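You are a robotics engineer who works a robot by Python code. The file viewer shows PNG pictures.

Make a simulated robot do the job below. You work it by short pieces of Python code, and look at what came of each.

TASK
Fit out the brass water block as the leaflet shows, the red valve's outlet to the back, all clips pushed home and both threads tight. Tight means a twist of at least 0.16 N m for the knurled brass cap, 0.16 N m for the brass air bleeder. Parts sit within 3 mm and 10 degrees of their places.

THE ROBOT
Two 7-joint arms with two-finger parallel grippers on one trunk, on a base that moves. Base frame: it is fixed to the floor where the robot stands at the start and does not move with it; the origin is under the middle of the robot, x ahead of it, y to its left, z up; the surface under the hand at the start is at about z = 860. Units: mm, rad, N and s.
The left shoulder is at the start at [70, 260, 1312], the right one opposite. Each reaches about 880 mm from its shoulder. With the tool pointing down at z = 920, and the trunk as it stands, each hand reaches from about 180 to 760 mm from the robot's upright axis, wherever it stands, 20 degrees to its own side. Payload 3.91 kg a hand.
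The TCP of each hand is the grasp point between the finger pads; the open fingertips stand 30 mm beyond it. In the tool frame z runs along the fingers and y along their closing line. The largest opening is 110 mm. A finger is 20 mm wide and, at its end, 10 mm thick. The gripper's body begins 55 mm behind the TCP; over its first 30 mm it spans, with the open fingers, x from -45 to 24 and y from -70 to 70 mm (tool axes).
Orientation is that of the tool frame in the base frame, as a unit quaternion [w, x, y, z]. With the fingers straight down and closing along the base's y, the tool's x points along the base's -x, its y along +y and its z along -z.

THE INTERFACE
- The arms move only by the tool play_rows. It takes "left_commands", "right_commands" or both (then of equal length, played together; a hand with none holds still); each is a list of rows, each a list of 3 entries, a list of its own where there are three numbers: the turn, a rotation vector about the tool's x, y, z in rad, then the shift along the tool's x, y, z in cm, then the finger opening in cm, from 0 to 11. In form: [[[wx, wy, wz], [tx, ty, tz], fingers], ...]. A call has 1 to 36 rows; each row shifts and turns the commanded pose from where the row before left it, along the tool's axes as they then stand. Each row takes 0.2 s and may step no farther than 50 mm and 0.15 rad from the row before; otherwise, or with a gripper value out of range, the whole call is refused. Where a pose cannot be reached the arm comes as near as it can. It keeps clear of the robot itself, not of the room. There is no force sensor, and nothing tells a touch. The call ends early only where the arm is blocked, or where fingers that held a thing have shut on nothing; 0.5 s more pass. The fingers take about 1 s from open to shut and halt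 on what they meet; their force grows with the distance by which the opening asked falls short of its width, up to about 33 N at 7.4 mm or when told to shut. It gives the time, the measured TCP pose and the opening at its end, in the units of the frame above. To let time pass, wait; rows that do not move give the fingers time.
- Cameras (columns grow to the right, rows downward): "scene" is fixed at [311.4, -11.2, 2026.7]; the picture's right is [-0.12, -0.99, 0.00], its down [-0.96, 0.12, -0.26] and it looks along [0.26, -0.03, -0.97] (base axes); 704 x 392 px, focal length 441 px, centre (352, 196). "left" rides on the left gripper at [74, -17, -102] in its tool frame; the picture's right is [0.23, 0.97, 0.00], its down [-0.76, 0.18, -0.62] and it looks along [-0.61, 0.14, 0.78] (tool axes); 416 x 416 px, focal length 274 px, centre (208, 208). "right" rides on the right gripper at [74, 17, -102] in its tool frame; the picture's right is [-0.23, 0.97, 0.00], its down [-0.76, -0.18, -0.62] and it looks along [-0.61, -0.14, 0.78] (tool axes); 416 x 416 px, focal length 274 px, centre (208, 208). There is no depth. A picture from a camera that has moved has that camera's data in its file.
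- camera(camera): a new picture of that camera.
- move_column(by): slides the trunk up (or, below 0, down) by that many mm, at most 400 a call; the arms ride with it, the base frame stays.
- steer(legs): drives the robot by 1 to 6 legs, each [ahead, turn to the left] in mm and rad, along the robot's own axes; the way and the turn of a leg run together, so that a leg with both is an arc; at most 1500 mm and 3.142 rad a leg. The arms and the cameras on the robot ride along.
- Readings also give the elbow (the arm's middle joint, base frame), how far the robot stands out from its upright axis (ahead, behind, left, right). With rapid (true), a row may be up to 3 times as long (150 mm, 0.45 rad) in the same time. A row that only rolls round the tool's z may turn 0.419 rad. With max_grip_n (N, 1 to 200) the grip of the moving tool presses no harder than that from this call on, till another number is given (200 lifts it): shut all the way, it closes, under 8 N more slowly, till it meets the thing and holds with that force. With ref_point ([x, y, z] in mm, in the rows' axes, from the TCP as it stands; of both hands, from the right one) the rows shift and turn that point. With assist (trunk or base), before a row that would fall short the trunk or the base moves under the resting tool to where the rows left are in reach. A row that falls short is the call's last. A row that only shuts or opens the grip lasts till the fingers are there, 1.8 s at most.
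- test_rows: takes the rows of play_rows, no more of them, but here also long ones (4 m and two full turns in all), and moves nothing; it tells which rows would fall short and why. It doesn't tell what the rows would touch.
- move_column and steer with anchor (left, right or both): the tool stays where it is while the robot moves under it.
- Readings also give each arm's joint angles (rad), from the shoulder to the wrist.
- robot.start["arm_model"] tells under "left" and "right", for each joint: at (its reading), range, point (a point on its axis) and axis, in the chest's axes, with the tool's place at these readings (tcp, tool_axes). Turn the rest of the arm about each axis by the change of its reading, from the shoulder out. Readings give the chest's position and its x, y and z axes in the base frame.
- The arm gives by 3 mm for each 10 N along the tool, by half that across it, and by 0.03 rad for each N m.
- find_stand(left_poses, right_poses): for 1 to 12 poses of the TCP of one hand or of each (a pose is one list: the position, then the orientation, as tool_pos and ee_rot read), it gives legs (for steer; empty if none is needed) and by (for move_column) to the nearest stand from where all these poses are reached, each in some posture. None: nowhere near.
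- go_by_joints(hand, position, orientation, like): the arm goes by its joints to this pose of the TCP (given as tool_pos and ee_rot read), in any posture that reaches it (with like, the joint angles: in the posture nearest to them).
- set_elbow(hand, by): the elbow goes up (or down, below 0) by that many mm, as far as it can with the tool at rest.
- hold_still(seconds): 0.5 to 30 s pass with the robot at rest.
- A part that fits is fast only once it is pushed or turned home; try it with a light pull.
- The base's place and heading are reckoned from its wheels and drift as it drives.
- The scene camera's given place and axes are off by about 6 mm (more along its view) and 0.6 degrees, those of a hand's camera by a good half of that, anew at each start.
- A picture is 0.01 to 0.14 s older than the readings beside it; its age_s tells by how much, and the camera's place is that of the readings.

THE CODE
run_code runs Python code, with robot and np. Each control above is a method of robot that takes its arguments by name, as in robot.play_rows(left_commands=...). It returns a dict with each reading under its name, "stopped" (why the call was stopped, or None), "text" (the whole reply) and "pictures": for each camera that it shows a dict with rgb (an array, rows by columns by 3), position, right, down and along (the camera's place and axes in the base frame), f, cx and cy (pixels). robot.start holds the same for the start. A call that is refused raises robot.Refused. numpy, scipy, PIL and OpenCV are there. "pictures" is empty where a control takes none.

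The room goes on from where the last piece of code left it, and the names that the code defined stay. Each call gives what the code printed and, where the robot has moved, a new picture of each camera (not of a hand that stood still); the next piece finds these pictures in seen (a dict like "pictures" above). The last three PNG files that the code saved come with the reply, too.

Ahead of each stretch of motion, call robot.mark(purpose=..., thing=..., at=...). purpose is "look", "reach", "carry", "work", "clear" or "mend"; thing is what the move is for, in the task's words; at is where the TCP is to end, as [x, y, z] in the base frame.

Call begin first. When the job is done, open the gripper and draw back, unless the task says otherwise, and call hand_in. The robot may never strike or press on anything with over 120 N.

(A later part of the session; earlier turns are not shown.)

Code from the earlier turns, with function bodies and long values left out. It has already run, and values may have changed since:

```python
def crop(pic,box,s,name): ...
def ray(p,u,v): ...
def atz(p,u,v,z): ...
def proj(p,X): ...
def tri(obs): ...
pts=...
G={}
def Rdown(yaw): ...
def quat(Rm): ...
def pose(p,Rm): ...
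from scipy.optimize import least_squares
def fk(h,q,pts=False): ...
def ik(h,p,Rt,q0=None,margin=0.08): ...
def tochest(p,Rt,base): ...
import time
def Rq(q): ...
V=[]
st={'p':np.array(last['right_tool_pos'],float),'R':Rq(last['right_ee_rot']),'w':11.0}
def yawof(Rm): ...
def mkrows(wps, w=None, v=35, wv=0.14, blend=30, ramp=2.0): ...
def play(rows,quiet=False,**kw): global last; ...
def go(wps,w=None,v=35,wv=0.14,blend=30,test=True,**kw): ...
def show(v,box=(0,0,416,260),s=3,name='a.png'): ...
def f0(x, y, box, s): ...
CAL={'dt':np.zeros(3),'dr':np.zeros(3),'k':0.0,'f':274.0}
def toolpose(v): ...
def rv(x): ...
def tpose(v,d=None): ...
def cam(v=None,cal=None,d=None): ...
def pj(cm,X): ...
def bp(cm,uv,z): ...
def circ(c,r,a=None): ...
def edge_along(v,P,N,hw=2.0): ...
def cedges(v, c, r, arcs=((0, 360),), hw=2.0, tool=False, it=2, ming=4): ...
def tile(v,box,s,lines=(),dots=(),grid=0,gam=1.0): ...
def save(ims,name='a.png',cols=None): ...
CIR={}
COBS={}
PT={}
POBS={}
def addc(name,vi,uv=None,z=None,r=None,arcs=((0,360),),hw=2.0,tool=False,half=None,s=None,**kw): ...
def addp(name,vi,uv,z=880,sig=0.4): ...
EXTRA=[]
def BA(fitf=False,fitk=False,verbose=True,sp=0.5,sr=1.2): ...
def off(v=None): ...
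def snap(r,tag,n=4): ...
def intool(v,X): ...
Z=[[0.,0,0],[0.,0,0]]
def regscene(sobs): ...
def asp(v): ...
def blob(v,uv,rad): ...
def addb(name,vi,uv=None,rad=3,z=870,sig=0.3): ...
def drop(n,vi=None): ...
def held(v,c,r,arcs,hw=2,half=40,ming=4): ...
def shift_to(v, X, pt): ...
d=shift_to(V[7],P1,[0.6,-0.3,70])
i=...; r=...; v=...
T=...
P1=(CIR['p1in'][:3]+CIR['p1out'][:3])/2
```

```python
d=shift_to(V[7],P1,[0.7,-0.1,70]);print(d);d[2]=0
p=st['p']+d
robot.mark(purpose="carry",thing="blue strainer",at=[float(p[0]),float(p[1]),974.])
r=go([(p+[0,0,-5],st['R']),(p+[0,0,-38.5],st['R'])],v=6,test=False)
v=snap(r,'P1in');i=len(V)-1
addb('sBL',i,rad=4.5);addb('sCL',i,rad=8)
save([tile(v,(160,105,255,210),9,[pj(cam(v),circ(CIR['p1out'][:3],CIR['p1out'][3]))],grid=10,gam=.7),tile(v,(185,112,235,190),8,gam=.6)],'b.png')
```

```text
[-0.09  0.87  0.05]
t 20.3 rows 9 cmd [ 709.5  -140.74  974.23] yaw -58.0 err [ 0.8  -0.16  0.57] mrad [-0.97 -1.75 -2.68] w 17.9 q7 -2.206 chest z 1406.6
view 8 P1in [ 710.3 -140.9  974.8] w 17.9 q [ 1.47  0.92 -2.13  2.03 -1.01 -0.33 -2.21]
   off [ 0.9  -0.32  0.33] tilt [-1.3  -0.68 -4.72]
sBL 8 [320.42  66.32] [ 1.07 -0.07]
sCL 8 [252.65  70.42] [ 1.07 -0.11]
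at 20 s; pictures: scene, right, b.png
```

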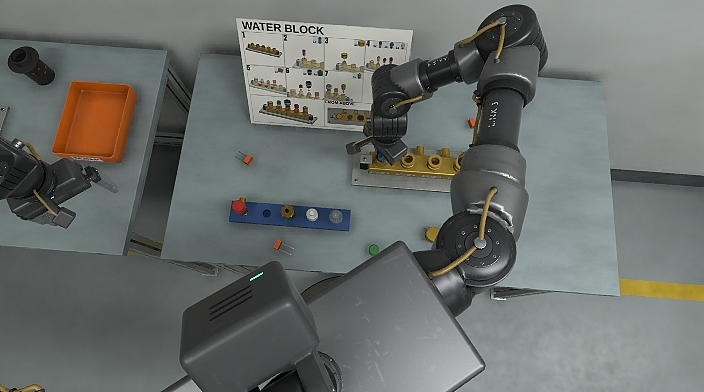

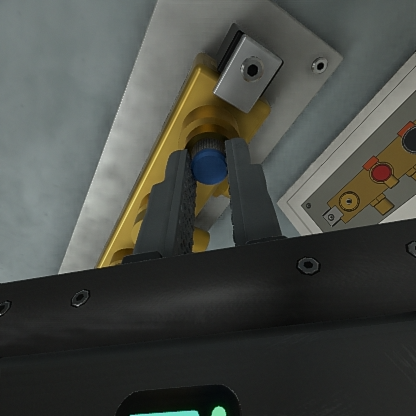

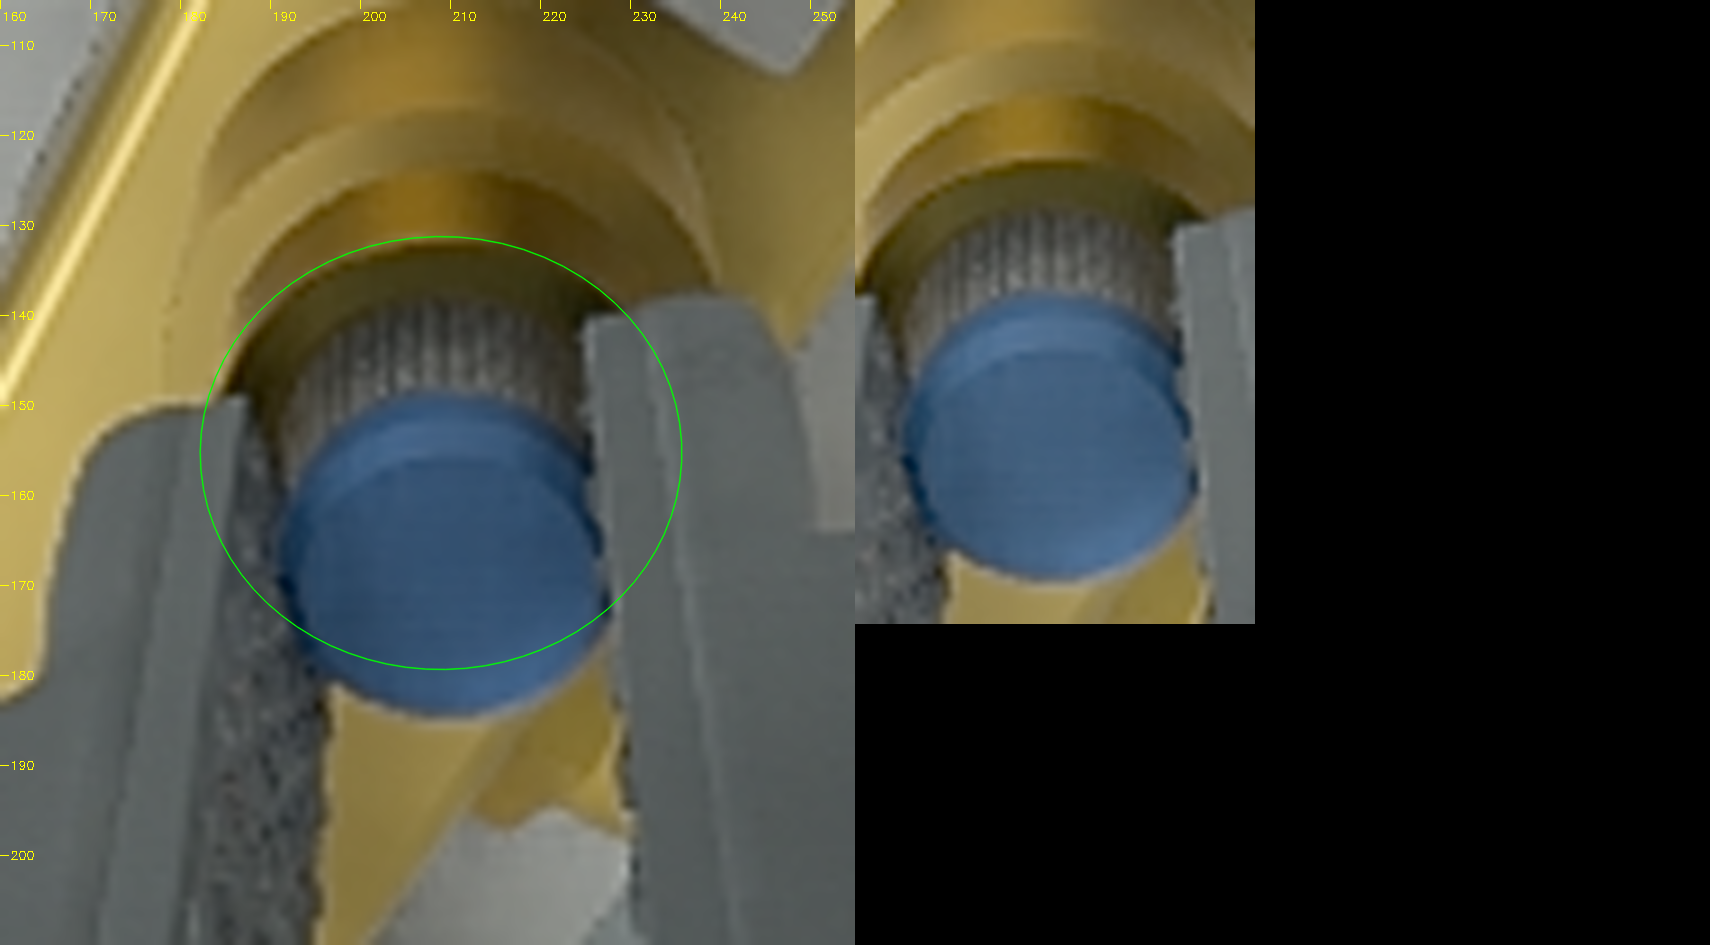

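```python
def locate(vi,sp=0.8,sr=1.2):
    v=V[vi]
    def f(d):
        cm=cam(v,CAL,d);o=[d/np.r_[[sp]*3,[sr]*3]]
        for (n,i),E in COBS.items():
            if i==vi:
                c=CIR[n];X=bp(cm,E,c[2]);mm=np.linalg.norm(c[:3]-cm[0])/274
                o.append((np.hypot(X[:,0]-c[0],X[:,1]-c[1])-c[3])/mm/0.25*np.sqrt(min(1,8/len(E))))
        for (n,i),(uv,sg) in POBS.items():
            if i==vi:o.append((pj(cm,PT[n])-uv)/sg)
        return np.concatenate(o)
    s=least_squares(f,v['d'],loss='soft_l1',f_scale=2);v['d']=s.x;print('located',vi,tpose(v)[0],'off',off(v),'d',s.x,'cost %.1f'%(2*s.cost))
locate(8)
robot.mark(purpose="work",thing="blue strainer",at=[float(p[0]),float(p[1]),972.])
r=go([(st['p']+[0,0,-4],st['R'])],v=4,test=False)
v=snap(r,'P1press');i=len(V)-1
addb('sBL',i,rad=4.5);addb('sCL',i,rad=8);locate(i)
save([tile(V[k],(175,112,245,200),8,gam=.6) for k in (8,9)],'b.png')
```

```text
located 8 [ 709.96 -141.32  974.29] off [ 0.45 -0.58  0.06] d [-0.45 -0.26 -0.27 -0.11  0.18  0.01] cost 0.7
t 21.0 rows 3 cmd [ 709.5  -140.74  970.23] yaw -58.0 err [-0.7  -0.96  2.97] mrad [-1.94 -3.5  -4.43] w 17.9 q7 -2.21 chest z 1406.6
view 9 P1press [ 708.8 -141.7  973.2] w 17.9 q [ 1.46  0.92 -2.13  2.03 -1.   -0.33 -2.21]
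   off [ 0.75 -0.6   2.97] tilt [-1.3  -4.05 -5.1 ]
sBL 9 [320.76  66.7 ] [0.86 0.51]
sCL 9 [252.85  71.07] [0.8  0.54]
located 9 [ 709.83 -141.3   972.83] off [ 0.33 -0.56  2.6 ] d [-0.43  0.04 -0.36 -0.04  0.25  0.07] cost 0.8
at 21 s; pictures: scene, b.png
```

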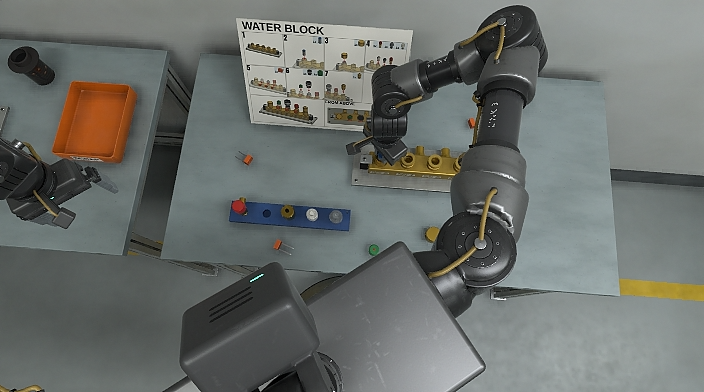

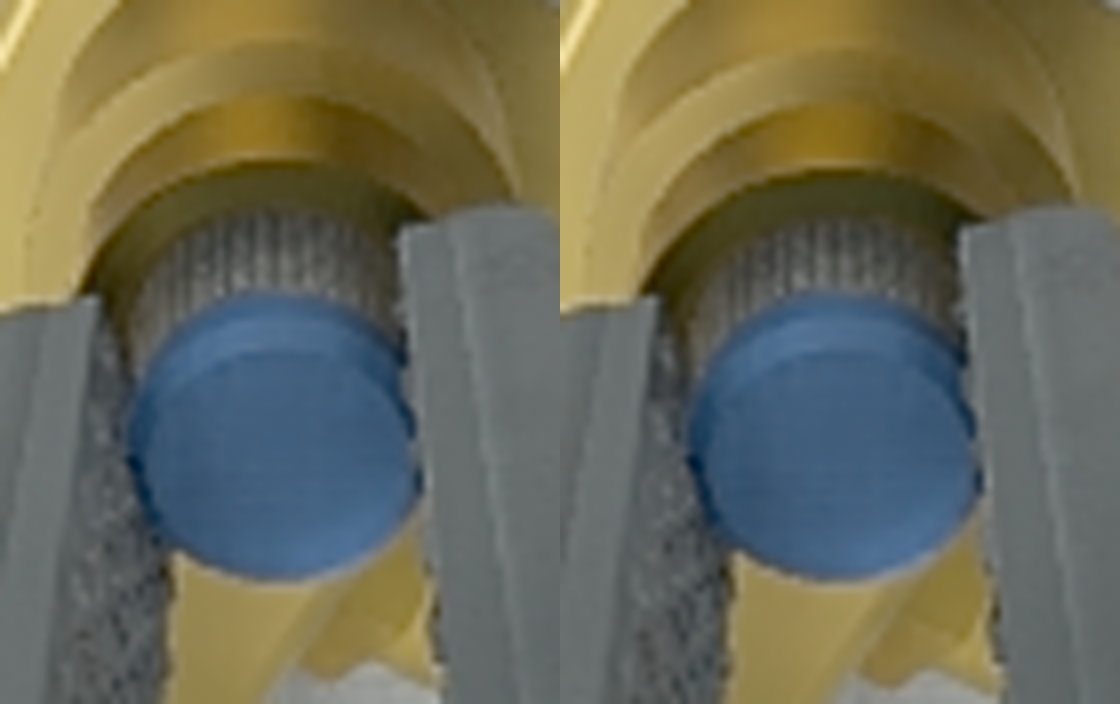

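```python
for z in range(900,920,2):
    X=bp(cam(V[6]),np.array([[205.5,118.7],[198,115.2],[213,115.8]]),z);print(z,np.hypot(*(X[:,:2]-P1[:2]).T))
robot.mark(purpose="clear",thing="blue strainer",at=[709.5,-140.7,1010])
rows=mkrows([(st['p']+[0,0,2.5],st['R'])],w=5.6,v=8)
r=play(rows+[Z+[5.6]])
v=snap(r,'P1open');i=len(V)-1
addb('sBL',i,rad=4.5);addb('sCL',i,rad=8);locate(i)
save([tile(V[k],(175,112,245,200),8,gam=.6) for k in (9,10)],'b.png');show(v)
```

```text
900 [14.68 13.48 13.56]
902 [13.93 12.82 12.89]
904 [13.17 12.16 12.23]
906 [12.42 11.52 11.58]
908 [11.66 10.88 10.94]
910 [10.9  10.26 10.31]
912 [10.15  9.65  9.69]
914 [9.39 9.07 9.1 ]
916 [8.64 8.5  8.52]
918 [7.88 7.96 7.97]
t 21.7 rows 2 cmd [ 709.5  -140.74  972.73] yaw -58.0 err [ 0.5  -0.76 -1.53] mrad [-1.94 -3.5   3.54] w 56.1 q7 -2.217 chest z 1407.6
view 10 P1open [ 710.  -141.5  971.2] w 56.1 q [ 1.46  0.92 -2.13  2.03 -1.   -0.34 -2.22]
   off [ 1.33 -0.5  -1.73] tilt [-2.72 -3.27  2.76]
sBL 10 [321.13  67.87] [0.56 0.24]
sCL 10 [252.94  71.81] [0.73 0.16]
located 10 [ 710.48 -141.29  970.92] off [ 0.98 -0.55 -1.81] d [-0.35 -0.05 -0.08  0.05  0.09  0.12] cost 0.3
at 22 s; pictures: scene, right, b.png, a.png
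```

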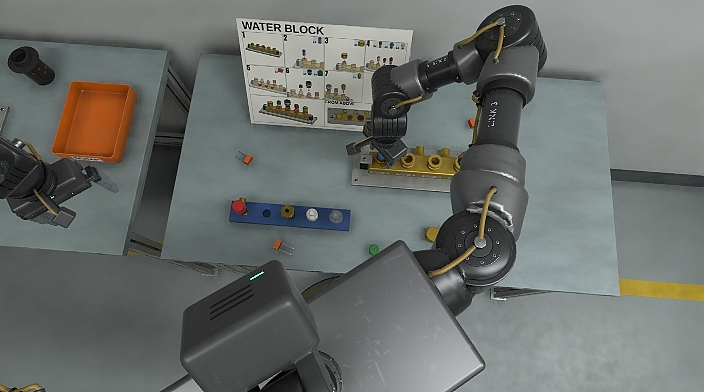

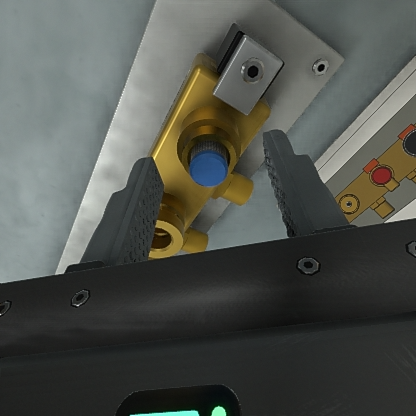

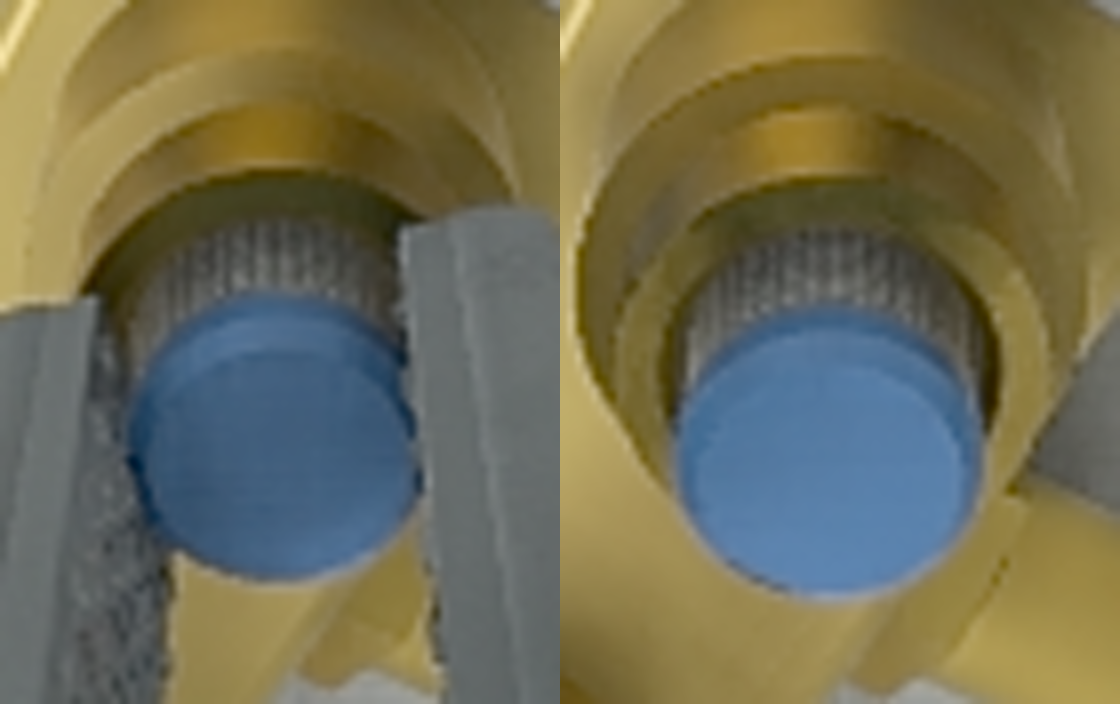

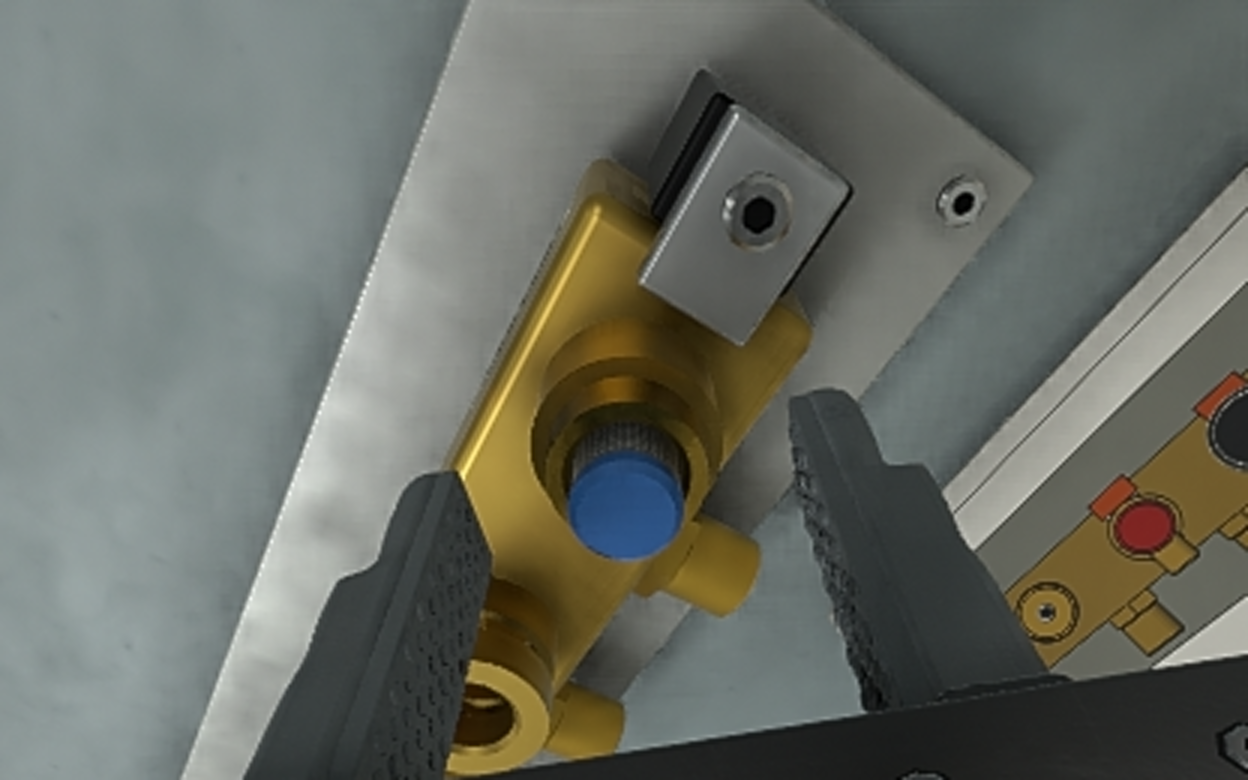

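```python
T=[addc('p1out',10,arcs=((150,390),),hw=1.5,ming=1.5,it=1),addc('p2in',10,(481/3,716/3),942,10.5,((-100,20),)),addc('p2out',10,(481/3,716/3),942,18,((-100,110),),hw=2.5)]
save(T,'b.png')
sobs=[(CIR['blue'][:3],(210+330/6,140+425/6)),(PT['bleedtop'],(210+462/6,140+424/6)),(PT['whitetop'],(210+607/6,140+437/6)),(PT['greytop'],(210+754/6,140+450/6)),(PT['rackBR'],(210+845/6,140+418/6)),
(P1,pts['p1'][:2]),(PT['sFL'],(340+96/6,110+421/6)),(PT['sBL'],(340+111/6,110+227/6)),(PT['sCL'],(340+149/6,110+292/6))]
S2=regscene(sobs)
for k,z in [('p2',942),('p3',942),('p4',942),('p5',942),('cap',893),('green',888),('black',915),('clipR',879),('clipLB',879)]:
    G[k]=atz(S2,*pts[k][:2],z);print(k,G[k])
G['p1']=P1
print(tri([(S2,*pts['cap'][:2]),(asp(V[5]),1,193)]))
def fake(p,Rm): return {'T0':(np.array(p,float),Rm),'d':np.zeros(6)}
def preview(p,Rm,base=None,extra=()):
    cm=cam(fake(p,Rm));L_=[pj(cm,circ(G[k],18)) for k in('p1','p2','p3','p4','p5')]+[pj(cm,e) for e in extra]
    return tile(base or V[-1],(0,0,416,290),1,L_,[pj(cm,[PT[k] for k in PT if k[0]=='s'])])
save([preview(p,Rdown(np.radians(y))) for p,y in [([660,-170,1030],-58),([660,-185,1030],-30),([640,-200,1030],-30),([640,-200,1030],-75),([650,-210,1020],-90),([620,-210,1020],-100)]],'a.png',3)
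```

```text
p1out 10 [ 709.5  -140.12  942.11] r 14.33 sd 0.08 n 39
p2in 10 [ 695.89 -208.92  942.  ] r 11.98 sd 0.11 n 19
p2out 10 [ 697.79 -207.75  942.  ] r 17.72 sd 0.40 n 24
scene fit [ 2.82 -5.68 -8.05  6.09 -1.49 -8.5 ] 1.0640217029552446
p2 [ 695.32 -208.8   942.  ]
p3 [ 681.87 -277.12  942.  ]
p4 [ 667.9  -346.04  942.  ]
p5 [ 654.46 -414.43  942.  ]
cap [ 500.5  -250.96  893.  ]
green [479.31 -94.02 888.  ]
black [ 863.37 -555.8   915.  ]
clipR [ 805.19 -414.09  879.  ]
clipLB [766.2  216.94 879.  ]
(array([ 503.86, -254.87,  882.69]), [array([ 0.6, -0.7]), array([-1.4, -1.8])])
at 22 s; pictures: b.png, a.png
```

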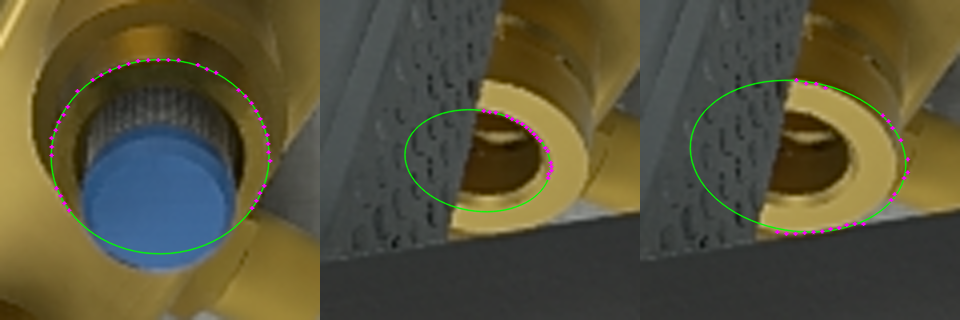

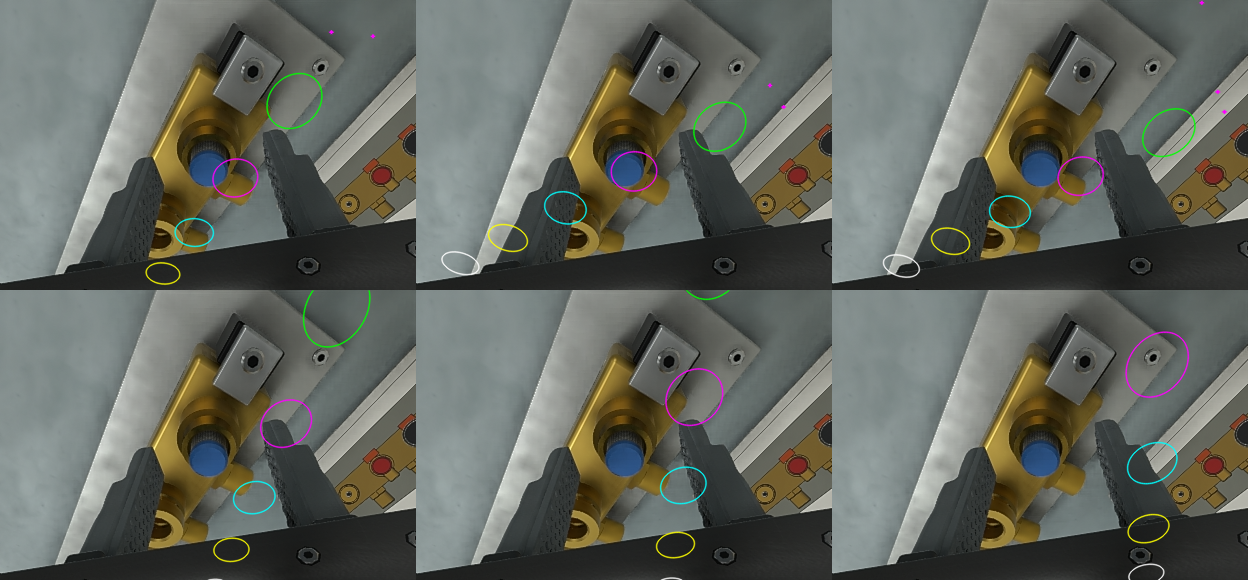

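```python
drop('p2in');drop('p2out')
robot.mark(purpose="reach",thing="knurled brass cap",at=[501,-251,905])
r=go([(st['p']+[0,0,40],st['R']),([650,-182,1022],Rdown(np.radians(-52)))],blend=20,v=30)
v=snap(r,'pass1');show(v);i=len(V)-1
save(tile(v,(160,110,290,250),9,grid=10,gam=.8),'b.png')
```

```text
t 23.3 rows 6 cmd [ 650. -182. 1022.] yaw -52.0 err [ 0.5  0.9 -0.4] mrad [-4.43 -4.52  0.85] w 56.1 q7 -2.155 chest z 1407.0
view 11 pass1 [ 650.5 -181.1 1021.6] w 56.1 q [ 1.57  1.05 -2.17  2.35 -1.12 -0.41 -2.15]
   off [ 0.97  0.81 -0.29] tilt [-2.76 -2.66 -0.33]
at 23 s; pictures: scene, right, a.png, b.png
```

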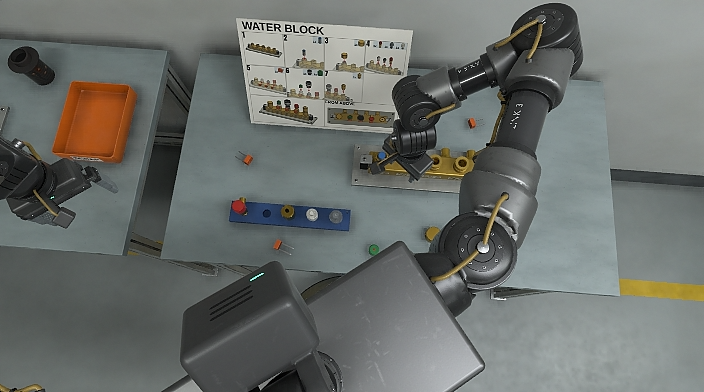

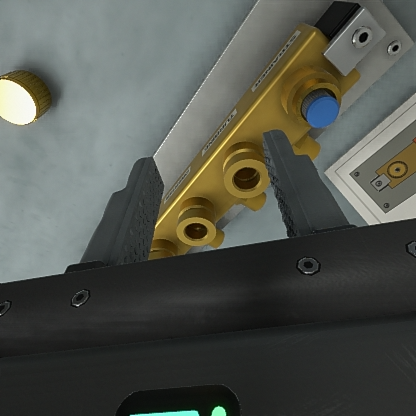

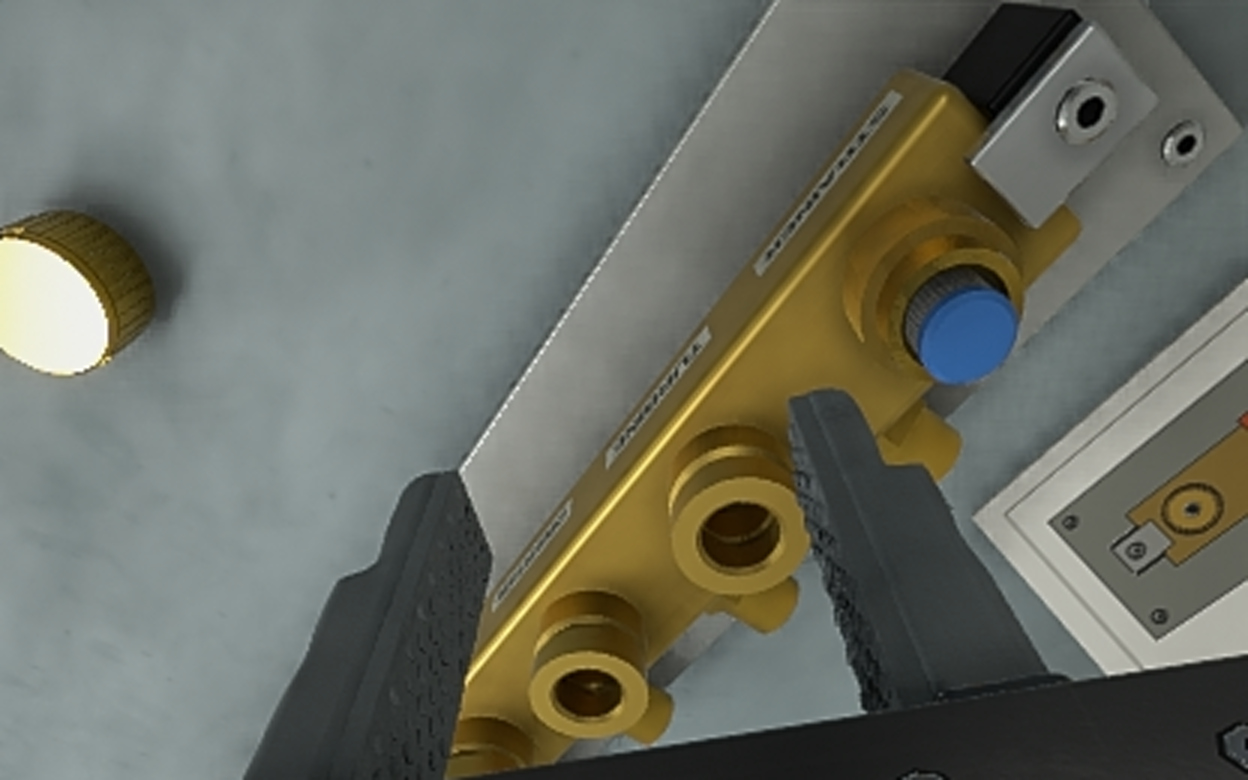

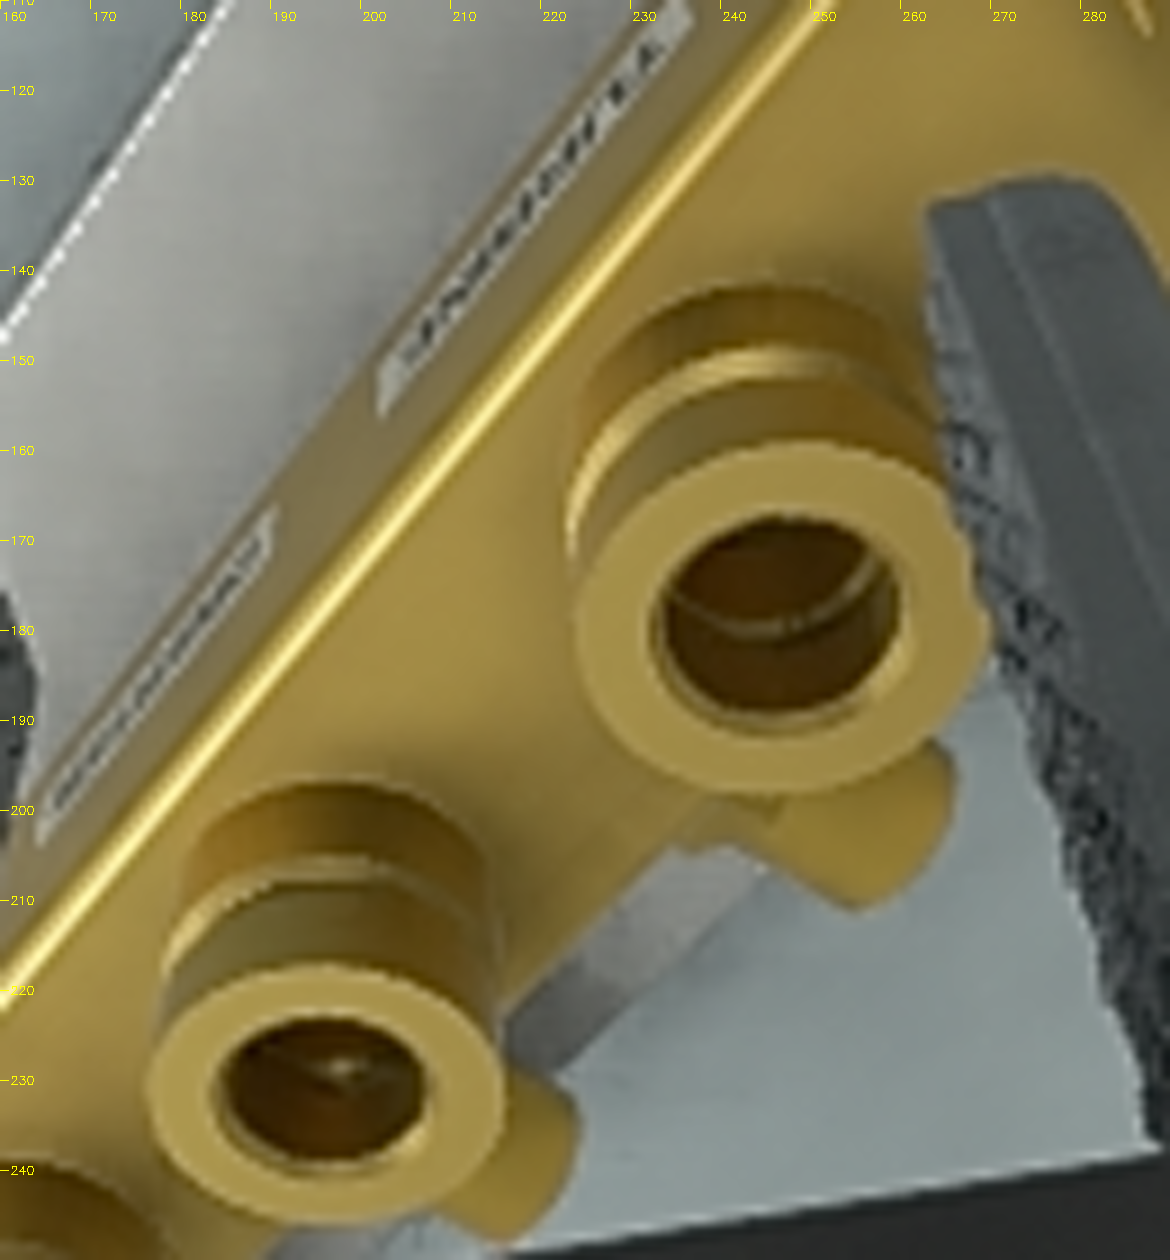

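```python
addb('sBL',11,rad=4.5);addb('sCL',11,rad=8)
T=[addc('p2out',11,(246.8,178.6),942,18,((10,310),)),addc('p3out',11,(196.3,231.6),942,18),addc('p2in',11,(246.7,179),942,11.3,((200,350),)),addc('p3in',11,(196.1,231.8),942,11.3,((200,340),)),
addc('p1out',11,arcs=((170,350),),hw=1.5,ming=1.5,it=1),addc('p2out',10,arcs=((-100,110),),hw=2.0),addc('p2out',0,arcs=((-100,100),),hw=1.5),addc('p3out',6,arcs=((110,280),),hw=2),addc('p2in',10,arcs=((-100,-20),)),addc('p3in',6,arcs=((200,280),)),addc('p2in',0,arcs=((-110,10),)),
addc('cap',11,(12,102),893,17,((-100,140),),hw=3)]
save(T,'b.png',4)
r=go([([540,-233,985],Rdown(np.radians(-60))),([501,-251,955],Rdown(np.radians(-62)))],blend=30,v=35)
v=snap(r,'overcap');show(v)
```

```text
sBL 11 [395.45  48.27] [-0.16  0.34]
sCL 11 [363.46  37.46] [0.08 0.29]
p2out 11 [ 696.05 -208.78  942.  ] r 17.91 sd 0.09 n 53
p3out 11 [ 682.67 -276.91  942.  ] r 17.89 sd 0.13 n 70
p2in 11 [ 695.32 -208.57  942.  ] r 10.51 sd 0.11 n 28
p3in 11 [ 682.3  -276.51  942.  ] r 10.79 sd 0.12 n 25
p1out 11 [ 709.44 -140.34  942.11] r 14.26 sd 0.14 n 33
p2out 10 [ 695.97 -208.42  942.  ] r 18.06 sd 0.12 n 37
p2out 0 [ 695.93 -208.34  942.  ] r 17.81 sd 0.20 n 38
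p3out 6 [ 683.32 -276.52  942.  ] r 18.15 sd 0.15 n 33
p2in 10 [ 696.2  -207.36  942.  ] r 10.46 sd 0.06 n 12
p3in 6 [ 683.1  -276.51  942.  ] r 11.45 sd 0.11 n 15
p2in 0 [ 695.5  -207.88  942.  ] r 10.54 sd 0.10 n 17
cap 11 [ 505.77 -250.52  893.  ] r 18.25 sd 0.12 n 40
t 25.3 rows 8 cmd [ 501. -251.  955.] yaw -62.0 err [-2.   0.4 -0.9] mrad [-6.17  1.38  2.64] w 56.1 q7 -2.26 chest z 1406.8
view 12 overcap [ 499.  -250.6  954.1] w 56.1 q [ 1.    1.21 -2.18  2.48 -0.8  -0.96 -2.26]
   off [-1.32  0.58 -1.09] tilt [-5.16  1.21  3.27]
at 25 s; pictures: scene, right, b.png, a.png
```

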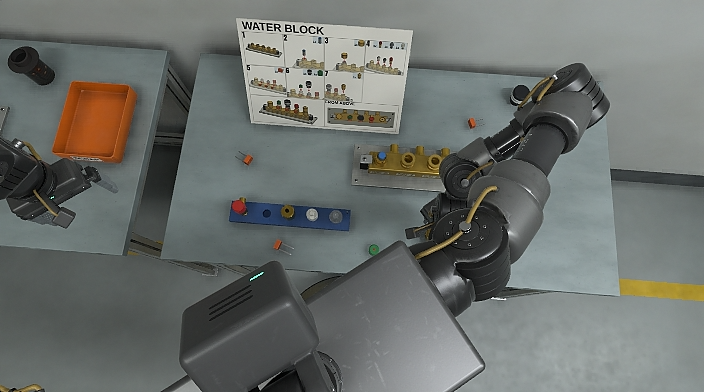

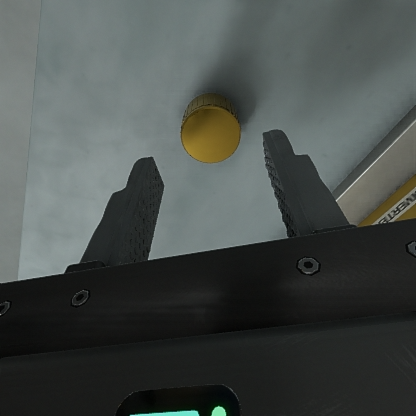

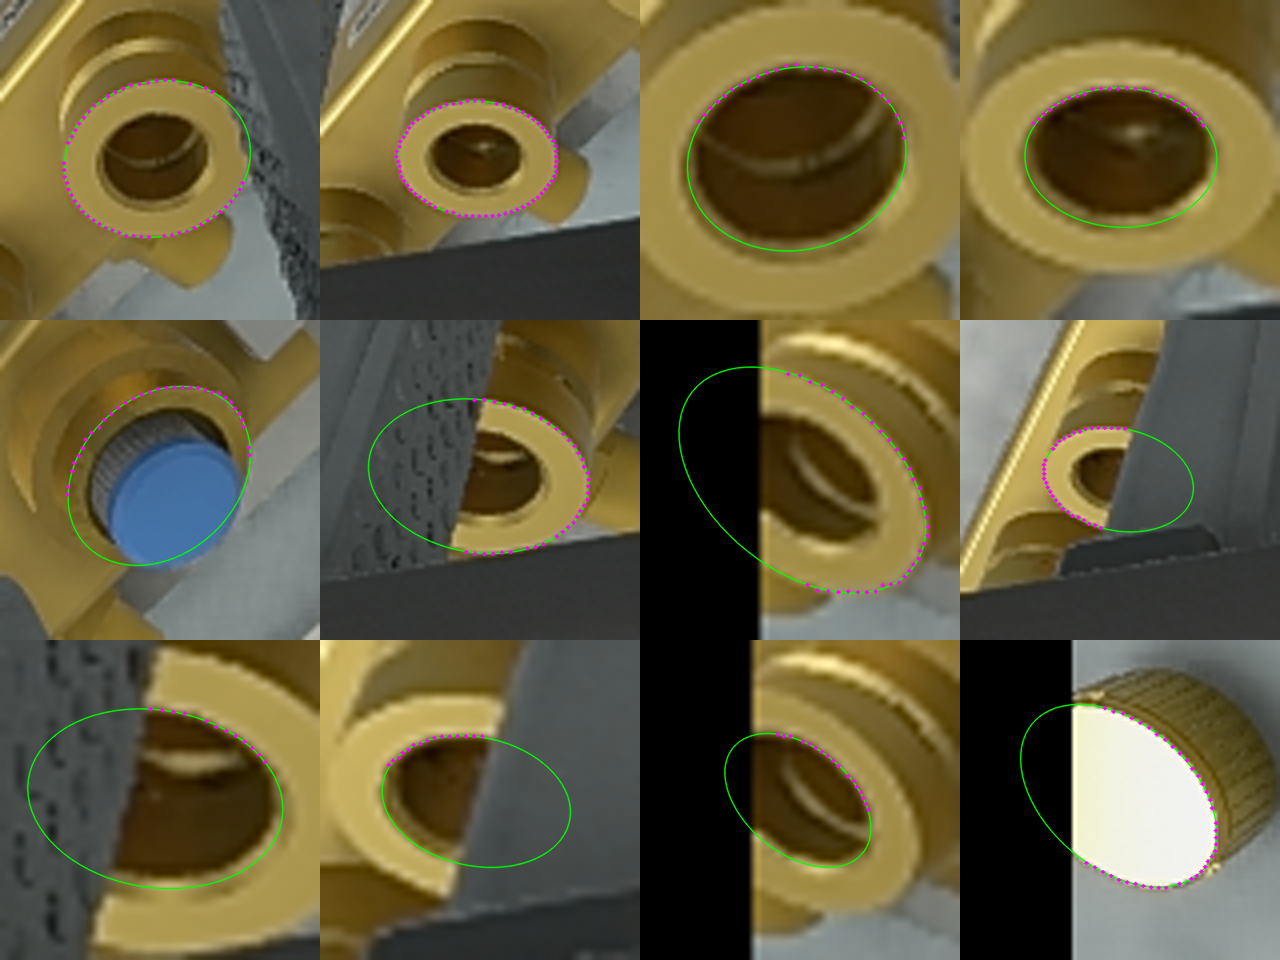

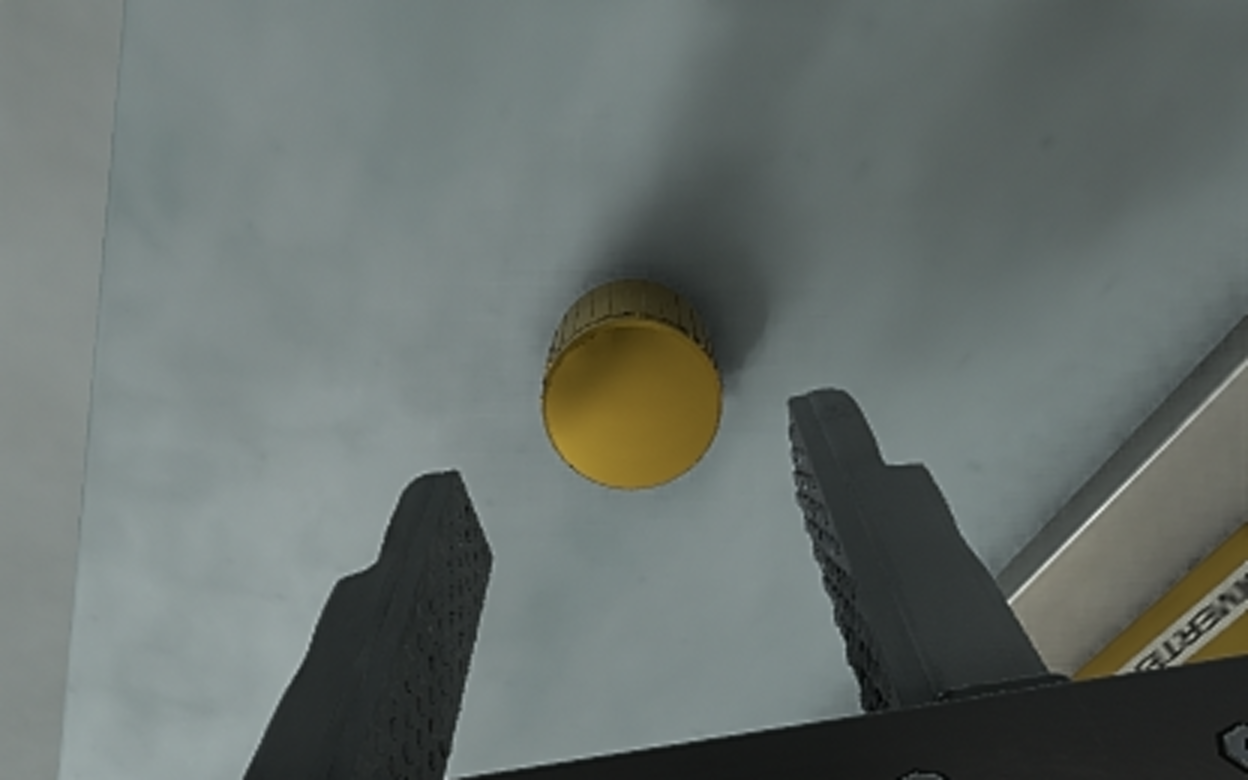

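```python
T=[addc('cap',12,(211,135.3),arcs=((-20,200),),r=18.5),addc('capfoot',12,(210.5,120),860.5,19,((200,340),),hw=3),addc('capfoot',11,(25,94),arcs=((-110,20),),hw=3)]
Ecap=COBS.pop(('cap',12))
T.append(addc('cap',12,(211,135.5),r=17.7,arcs=((200,340),),hw=1.2,ming=1.5,it=1))
T.append(addc('cap',5,(-2,193),arcs=((-80,100),),hw=2))
save(T,'b.png',3)
def coax(a,b,sz=.3): return lambda C,P_:(C[a][:3]-C[b][:3])/[.1,.1,sz]
EXTRA+=[coax('p2in','p2out'),coax('p3in','p3out'),coax('cap','capfoot',1e3),lambda C,P_:(C['p2out'][2:]-C['p3out'][2:])/.1,lambda C,P_:(C['p1out'][:2]-2*C['p2out'][:2]+C['p3out'][:2])/.1,lambda C,P_:(C['capfoot'][2]-P_['cE'][2])/.7]
t0=time.time();BA(True,False,True,sp=0.6);print(time.time()-t0)
print(intool(V[12],CIR['cap'][:3]),intool(V[12],CIR['capfoot'][:3]))
```

```text
cap 12 [ 500.04 -250.76  893.  ] r 18.72 sd 0.10 n 43
capfoot 12 [ 500.65 -252.64  860.5 ] r 18.84 sd 0.08 n 22
capfoot 11 [ 498.58 -256.59  860.5 ] r 20.51 sd 0.37 n 11
cap 12 [ 500.17 -250.13  893.  ] r 18.28 sd 0.08 n 18
cap 5 [ 506.45 -247.97  893.  ] r 18.76 sd 0.16 n 27
cost 218.6 n 1372 dt [-3.22 -1.69  1.27] [0.48 0.28 1.15] dr [ 0.43 -1.21  0.34] [1.5  1.88 1.38] k 0.0000 f 275.95 [0.01 0.88] fp [ 9.49  0.89 29.9 ]
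   blue [609.45 176.02 905.86   8.98] +- [0.37 0.43 1.29 0.1 ]
   red [620.82 237.15 940.76  14.9 ] +- [0.44 0.46 1.47 0.17]
   white [585.53  54.96 912.27  14.55] +- [0.35 0.41 1.43 0.2 ]
   p1in [ 709.72 -140.22  941.84   11.33] +- [0.32 0.43 1.27 0.11]
   p1out [ 709.7  -140.22  941.68   14.38] +- [0.32 0.42 1.25 0.06]
   p2out [ 696.32 -208.92  941.27   18.01] +- [0.32 0.57 1.26 0.08]
   p3out [ 682.95 -277.55  941.21   18.02] +- [0.37 0.78 1.27 0.09]
   p2in [ 696.26 -208.97  940.23   10.56] +- [0.33 0.57 1.27 0.16]
   p3in [ 682.91 -277.54  941.08   11.27] +- [0.38 0.79 1.29 0.21]
   cap [ 501.56 -254.62  885.16   19.07] +- [0.5  0.72 1.43 0.13]
   capfoot [ 501.36 -254.42  864.02   20.1 ] +- [0.51 0.74 1.56 0.3 ]
   bleedtop [597.16 115.89 931.69] +- [0.39 0.53 1.3 ]
   whitetop [585.6   55.53 923.93] +- [0.46 0.55 1.66]
   greytop [573.41  -5.45 922.6 ] +- [0.44 0.61 1.68]
   rackBR [594.25 -45.69 874.57] +- [0.56 0.76 2.01]
   cA [516.27 164.26 880.18] +- [0.54 0.53 1.35]
   cB [536.16 152.38 880.19] +- [0.49 0.55 1.35]
   cC [509.78 154.07 878.99] +- [0.56 0.55 1.35]
   cD [530.48 141.96 878.95] +- [0.5  0.56 1.35]
   cE [517.95 165.35 863.78] +- [0.77 0.79 1.64]
   cF [537.52 153.79 863.76] +- [0.66 0.86 1.65]
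   sFL [675.05 -69.27 874.42] +- [0.39 0.43 1.51]
   sBL [769.17 -87.95 874.42] +- [0.55 0.39 1.5 ]
   sCL [718.18 -97.19 920.64] +- [0.36 0.36 1.37]
   view 0 [ 0.03 -0.34  0.21 -0.89 -0.13 -0.4 ]
   view 1 [ 0.29 -0.14  0.16  0.21 -0.03 -0.78]
   view 2 [ 0.1  -0.43 -0.36  0.36 -0.08  0.37]
   view 3 [-0.39  0.56  0.45 -0.66 -0.2   0.58]
   view 5 [-0.09  0.22  0.07  0.64 -0.36 -1.2 ]
   view 6 [-0.02  0.31  0.15  0.24 -0.16 -0.24]
   view 7 [ 0.64  0.36 -0.23  0.24  0.01  0.32]
   view 8 [-0.31 -0.17 -0.14 -0.12  0.16 -0.  ]
   view 9 [-0.29  0.13 -0.22 -0.03  0.24  0.07]
   view 10 [-0.2  -0.04 -0.29  0.82 -0.2  -0.17]
   view 11 [-0.04  0.4  -0.21 -0.82 -0.25  0.4 ]
   view 12 [ 0.32 -1.06  0.43 -0.57 -0.09  0.  ]
   big: {('capfoot', 12): 1.0, ('capfoot', 11): 1.6, ('x', 3): 2.1, ('x', 5): 1.7}
5.259023427963257
[-3.19  0.15 69.2 ] [-2.82  0.14 90.34]
at 25 s; pictures: b.png
```

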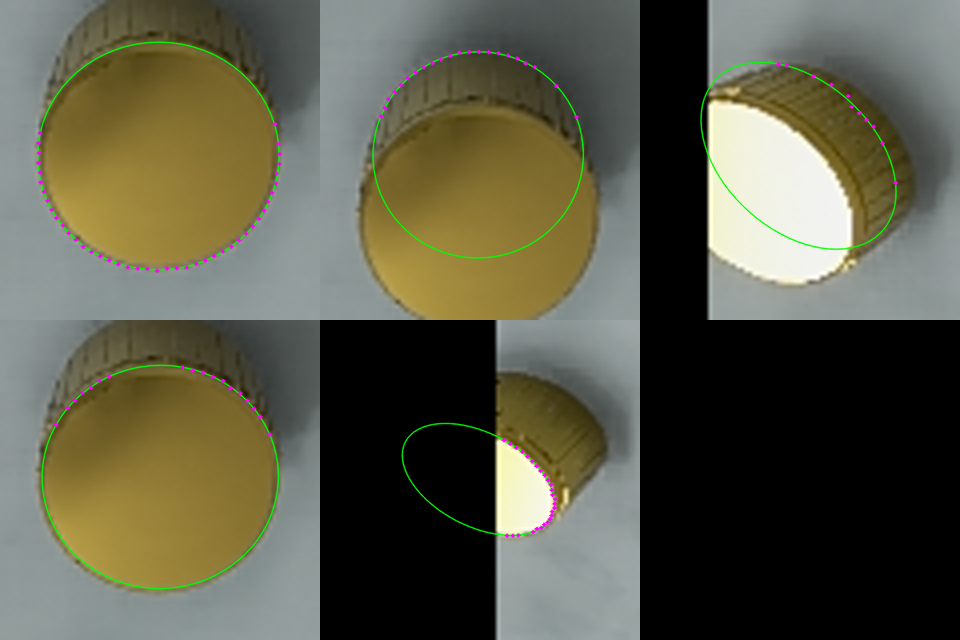

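```python
drop('capfoot',11);drop('cap',12);drop('p2in');drop('p3in');del EXTRA[3:5]
COBS[('caprim',12)]=Ecap;CIR['caprim']=CIR['cap']+[0,0,-1,.6]
cm=cam(V[11]);print(pj(cm,circ([501.4,-254.4,860.5],19.6)).max(0),pj(cm,circ([501.4,-254.4,860.5],19.6)).min(0))
T=[addc('capfoot',11,pj(cm,[501.4,-254.4,860.5]),860.5,19.6,arcs=((-110,10),),hw=2,ming=2,it=1),addc('capfoot',5,pj(cam(V[5]),[501.4,-254.4,860.5]),860.5,19.6,arcs=((-90,10),),hw=2,ming=2,it=1)]
EXTRA.append(lambda C,P_:(C['caprim']-C['cap']-[0,0,-1,.8])/[.1,.1,.4,.4])
BA(True,False,False,sp=0.6)
for n in('cap','caprim','capfoot','p1out'):print(n,CIR[n])
print(PT['cE'],V[12]['d'],intool(V[12],CIR['cap'][:3]),intool(V[12],CIR['capfoot'][:3]))
T.append(tile(V[12],(170,88,250,168),4,[pj(cam(V[12]),circ(CIR[n][:3],CIR[n][3])) for n in('cap','capfoot')]))
save(T,'b.png')
```

```text
[ 49.12 114.83] [ 2.49 70.03]
capfoot 11 [ 504.08 -253.1   860.5 ] r 19.51 sd 0.17 n 9
capfoot 5 [ 503.35 -251.92  860.5 ] r 19.60 sd 0.00 n 2
cost 138.5 n 1294 dt [-3.52 -1.61  1.27] [0.49 0.28 1.15] dr [1.3  0.57 0.01] [1.5  1.92 1.36] k -0.0000 f 275.85 [0.01 0.87] fp [ 9.48  0.87 29.89]
   big: {('p', 'cC', 0): 1.0}
cap [ 501.87 -254.63  885.91   18.9 ]
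caprim [ 501.85 -254.67  885.16   19.65]
capfoot [ 501.88 -254.6   857.66   19.43]
p1out [ 709.62 -140.34  941.68   14.38]
[514.9  162.96 857.89] [ 0.8  -0.47  0.06 -0.21 -0.22  0.01] [-3.65 -0.31 68.08] [-3.52 -0.19 96.33]
at 25 s; pictures: b.png
```

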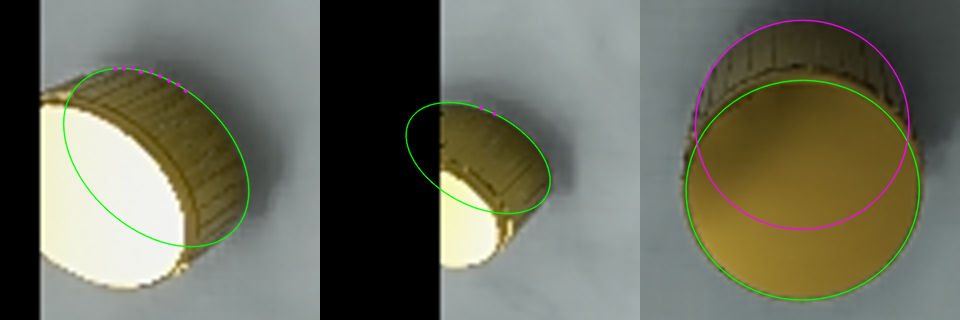

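```python
print([np.round(off(v),1) for v in V[2:]])
st['R']=rv([-2.4e-3,-0.3e-3,-1e-3])@st['R']
tgt=np.r_[CIR['cap'][:2],898.5]
robot.mark(purpose="reach",thing="knurled brass cap",at=[float(x) for x in tgt])
r=go([(tgt-0.5*off(V[12]),Rdown(np.radians(-62)))],v=22)
v=snap(r,'cap_pre');i=len(V)-1
T=[addc('caprim',i,arcs=((0,180),),hw=3)];locate(i);print(intool(v,CIR['cap'][:3]))
save([tile(v,(140,110,290,230),6,[pj(cam(v),circ(CIR[n][:3],CIR[n][3])) for n in('cap','capfoot')],gam=.7)]+T)
```

```text
[array([ 0.1,  0.3, -0.5]), array([ 0.1, -1. , -1. ]), array([ 0.4, -1.6, -1.4]), array([-0.5,  0.1, -0.5]), array([ 0.4,  1.9, -0.8]), array([ 0.3,  0.2, -0.5]), array([ 0.5, -0.6,  0.2]), array([ 0.4, -0.5,  2.7]), array([ 1. , -0.6, -1.9]), array([ 0.8,  1. , -0.2]), array([-0.5,  0.1, -1. ])]
t 26.6 rows 5 cmd [ 502.13 -254.68  899.01] yaw -62.0 err [-0.63  0.48  0.59] mrad [1.03 1.71 4.35] w 56.1 q7 -2.576 chest z 1406.8
view 13 cap_pre [ 501.5 -254.2  899.6] w 56.1 q [ 0.8   1.2  -2.11  2.29 -0.5  -0.92 -2.58]
   off [-0.06  0.51  0.29] tilt [2.08 1.33 2.51]
caprim 13 [ 502.29 -254.51  885.16] r 19.77 sd 0.12 n 36
located 13 [ 501.69 -254.48  898.91] off [-0.44  0.2  -0.11] d [-0.38 -0.32 -0.39 -0.07  0.01 -0.  ] cost 8.5
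[-0.24  0.09 12.99]
at 27 s; pictures: scene, right, a.png
```

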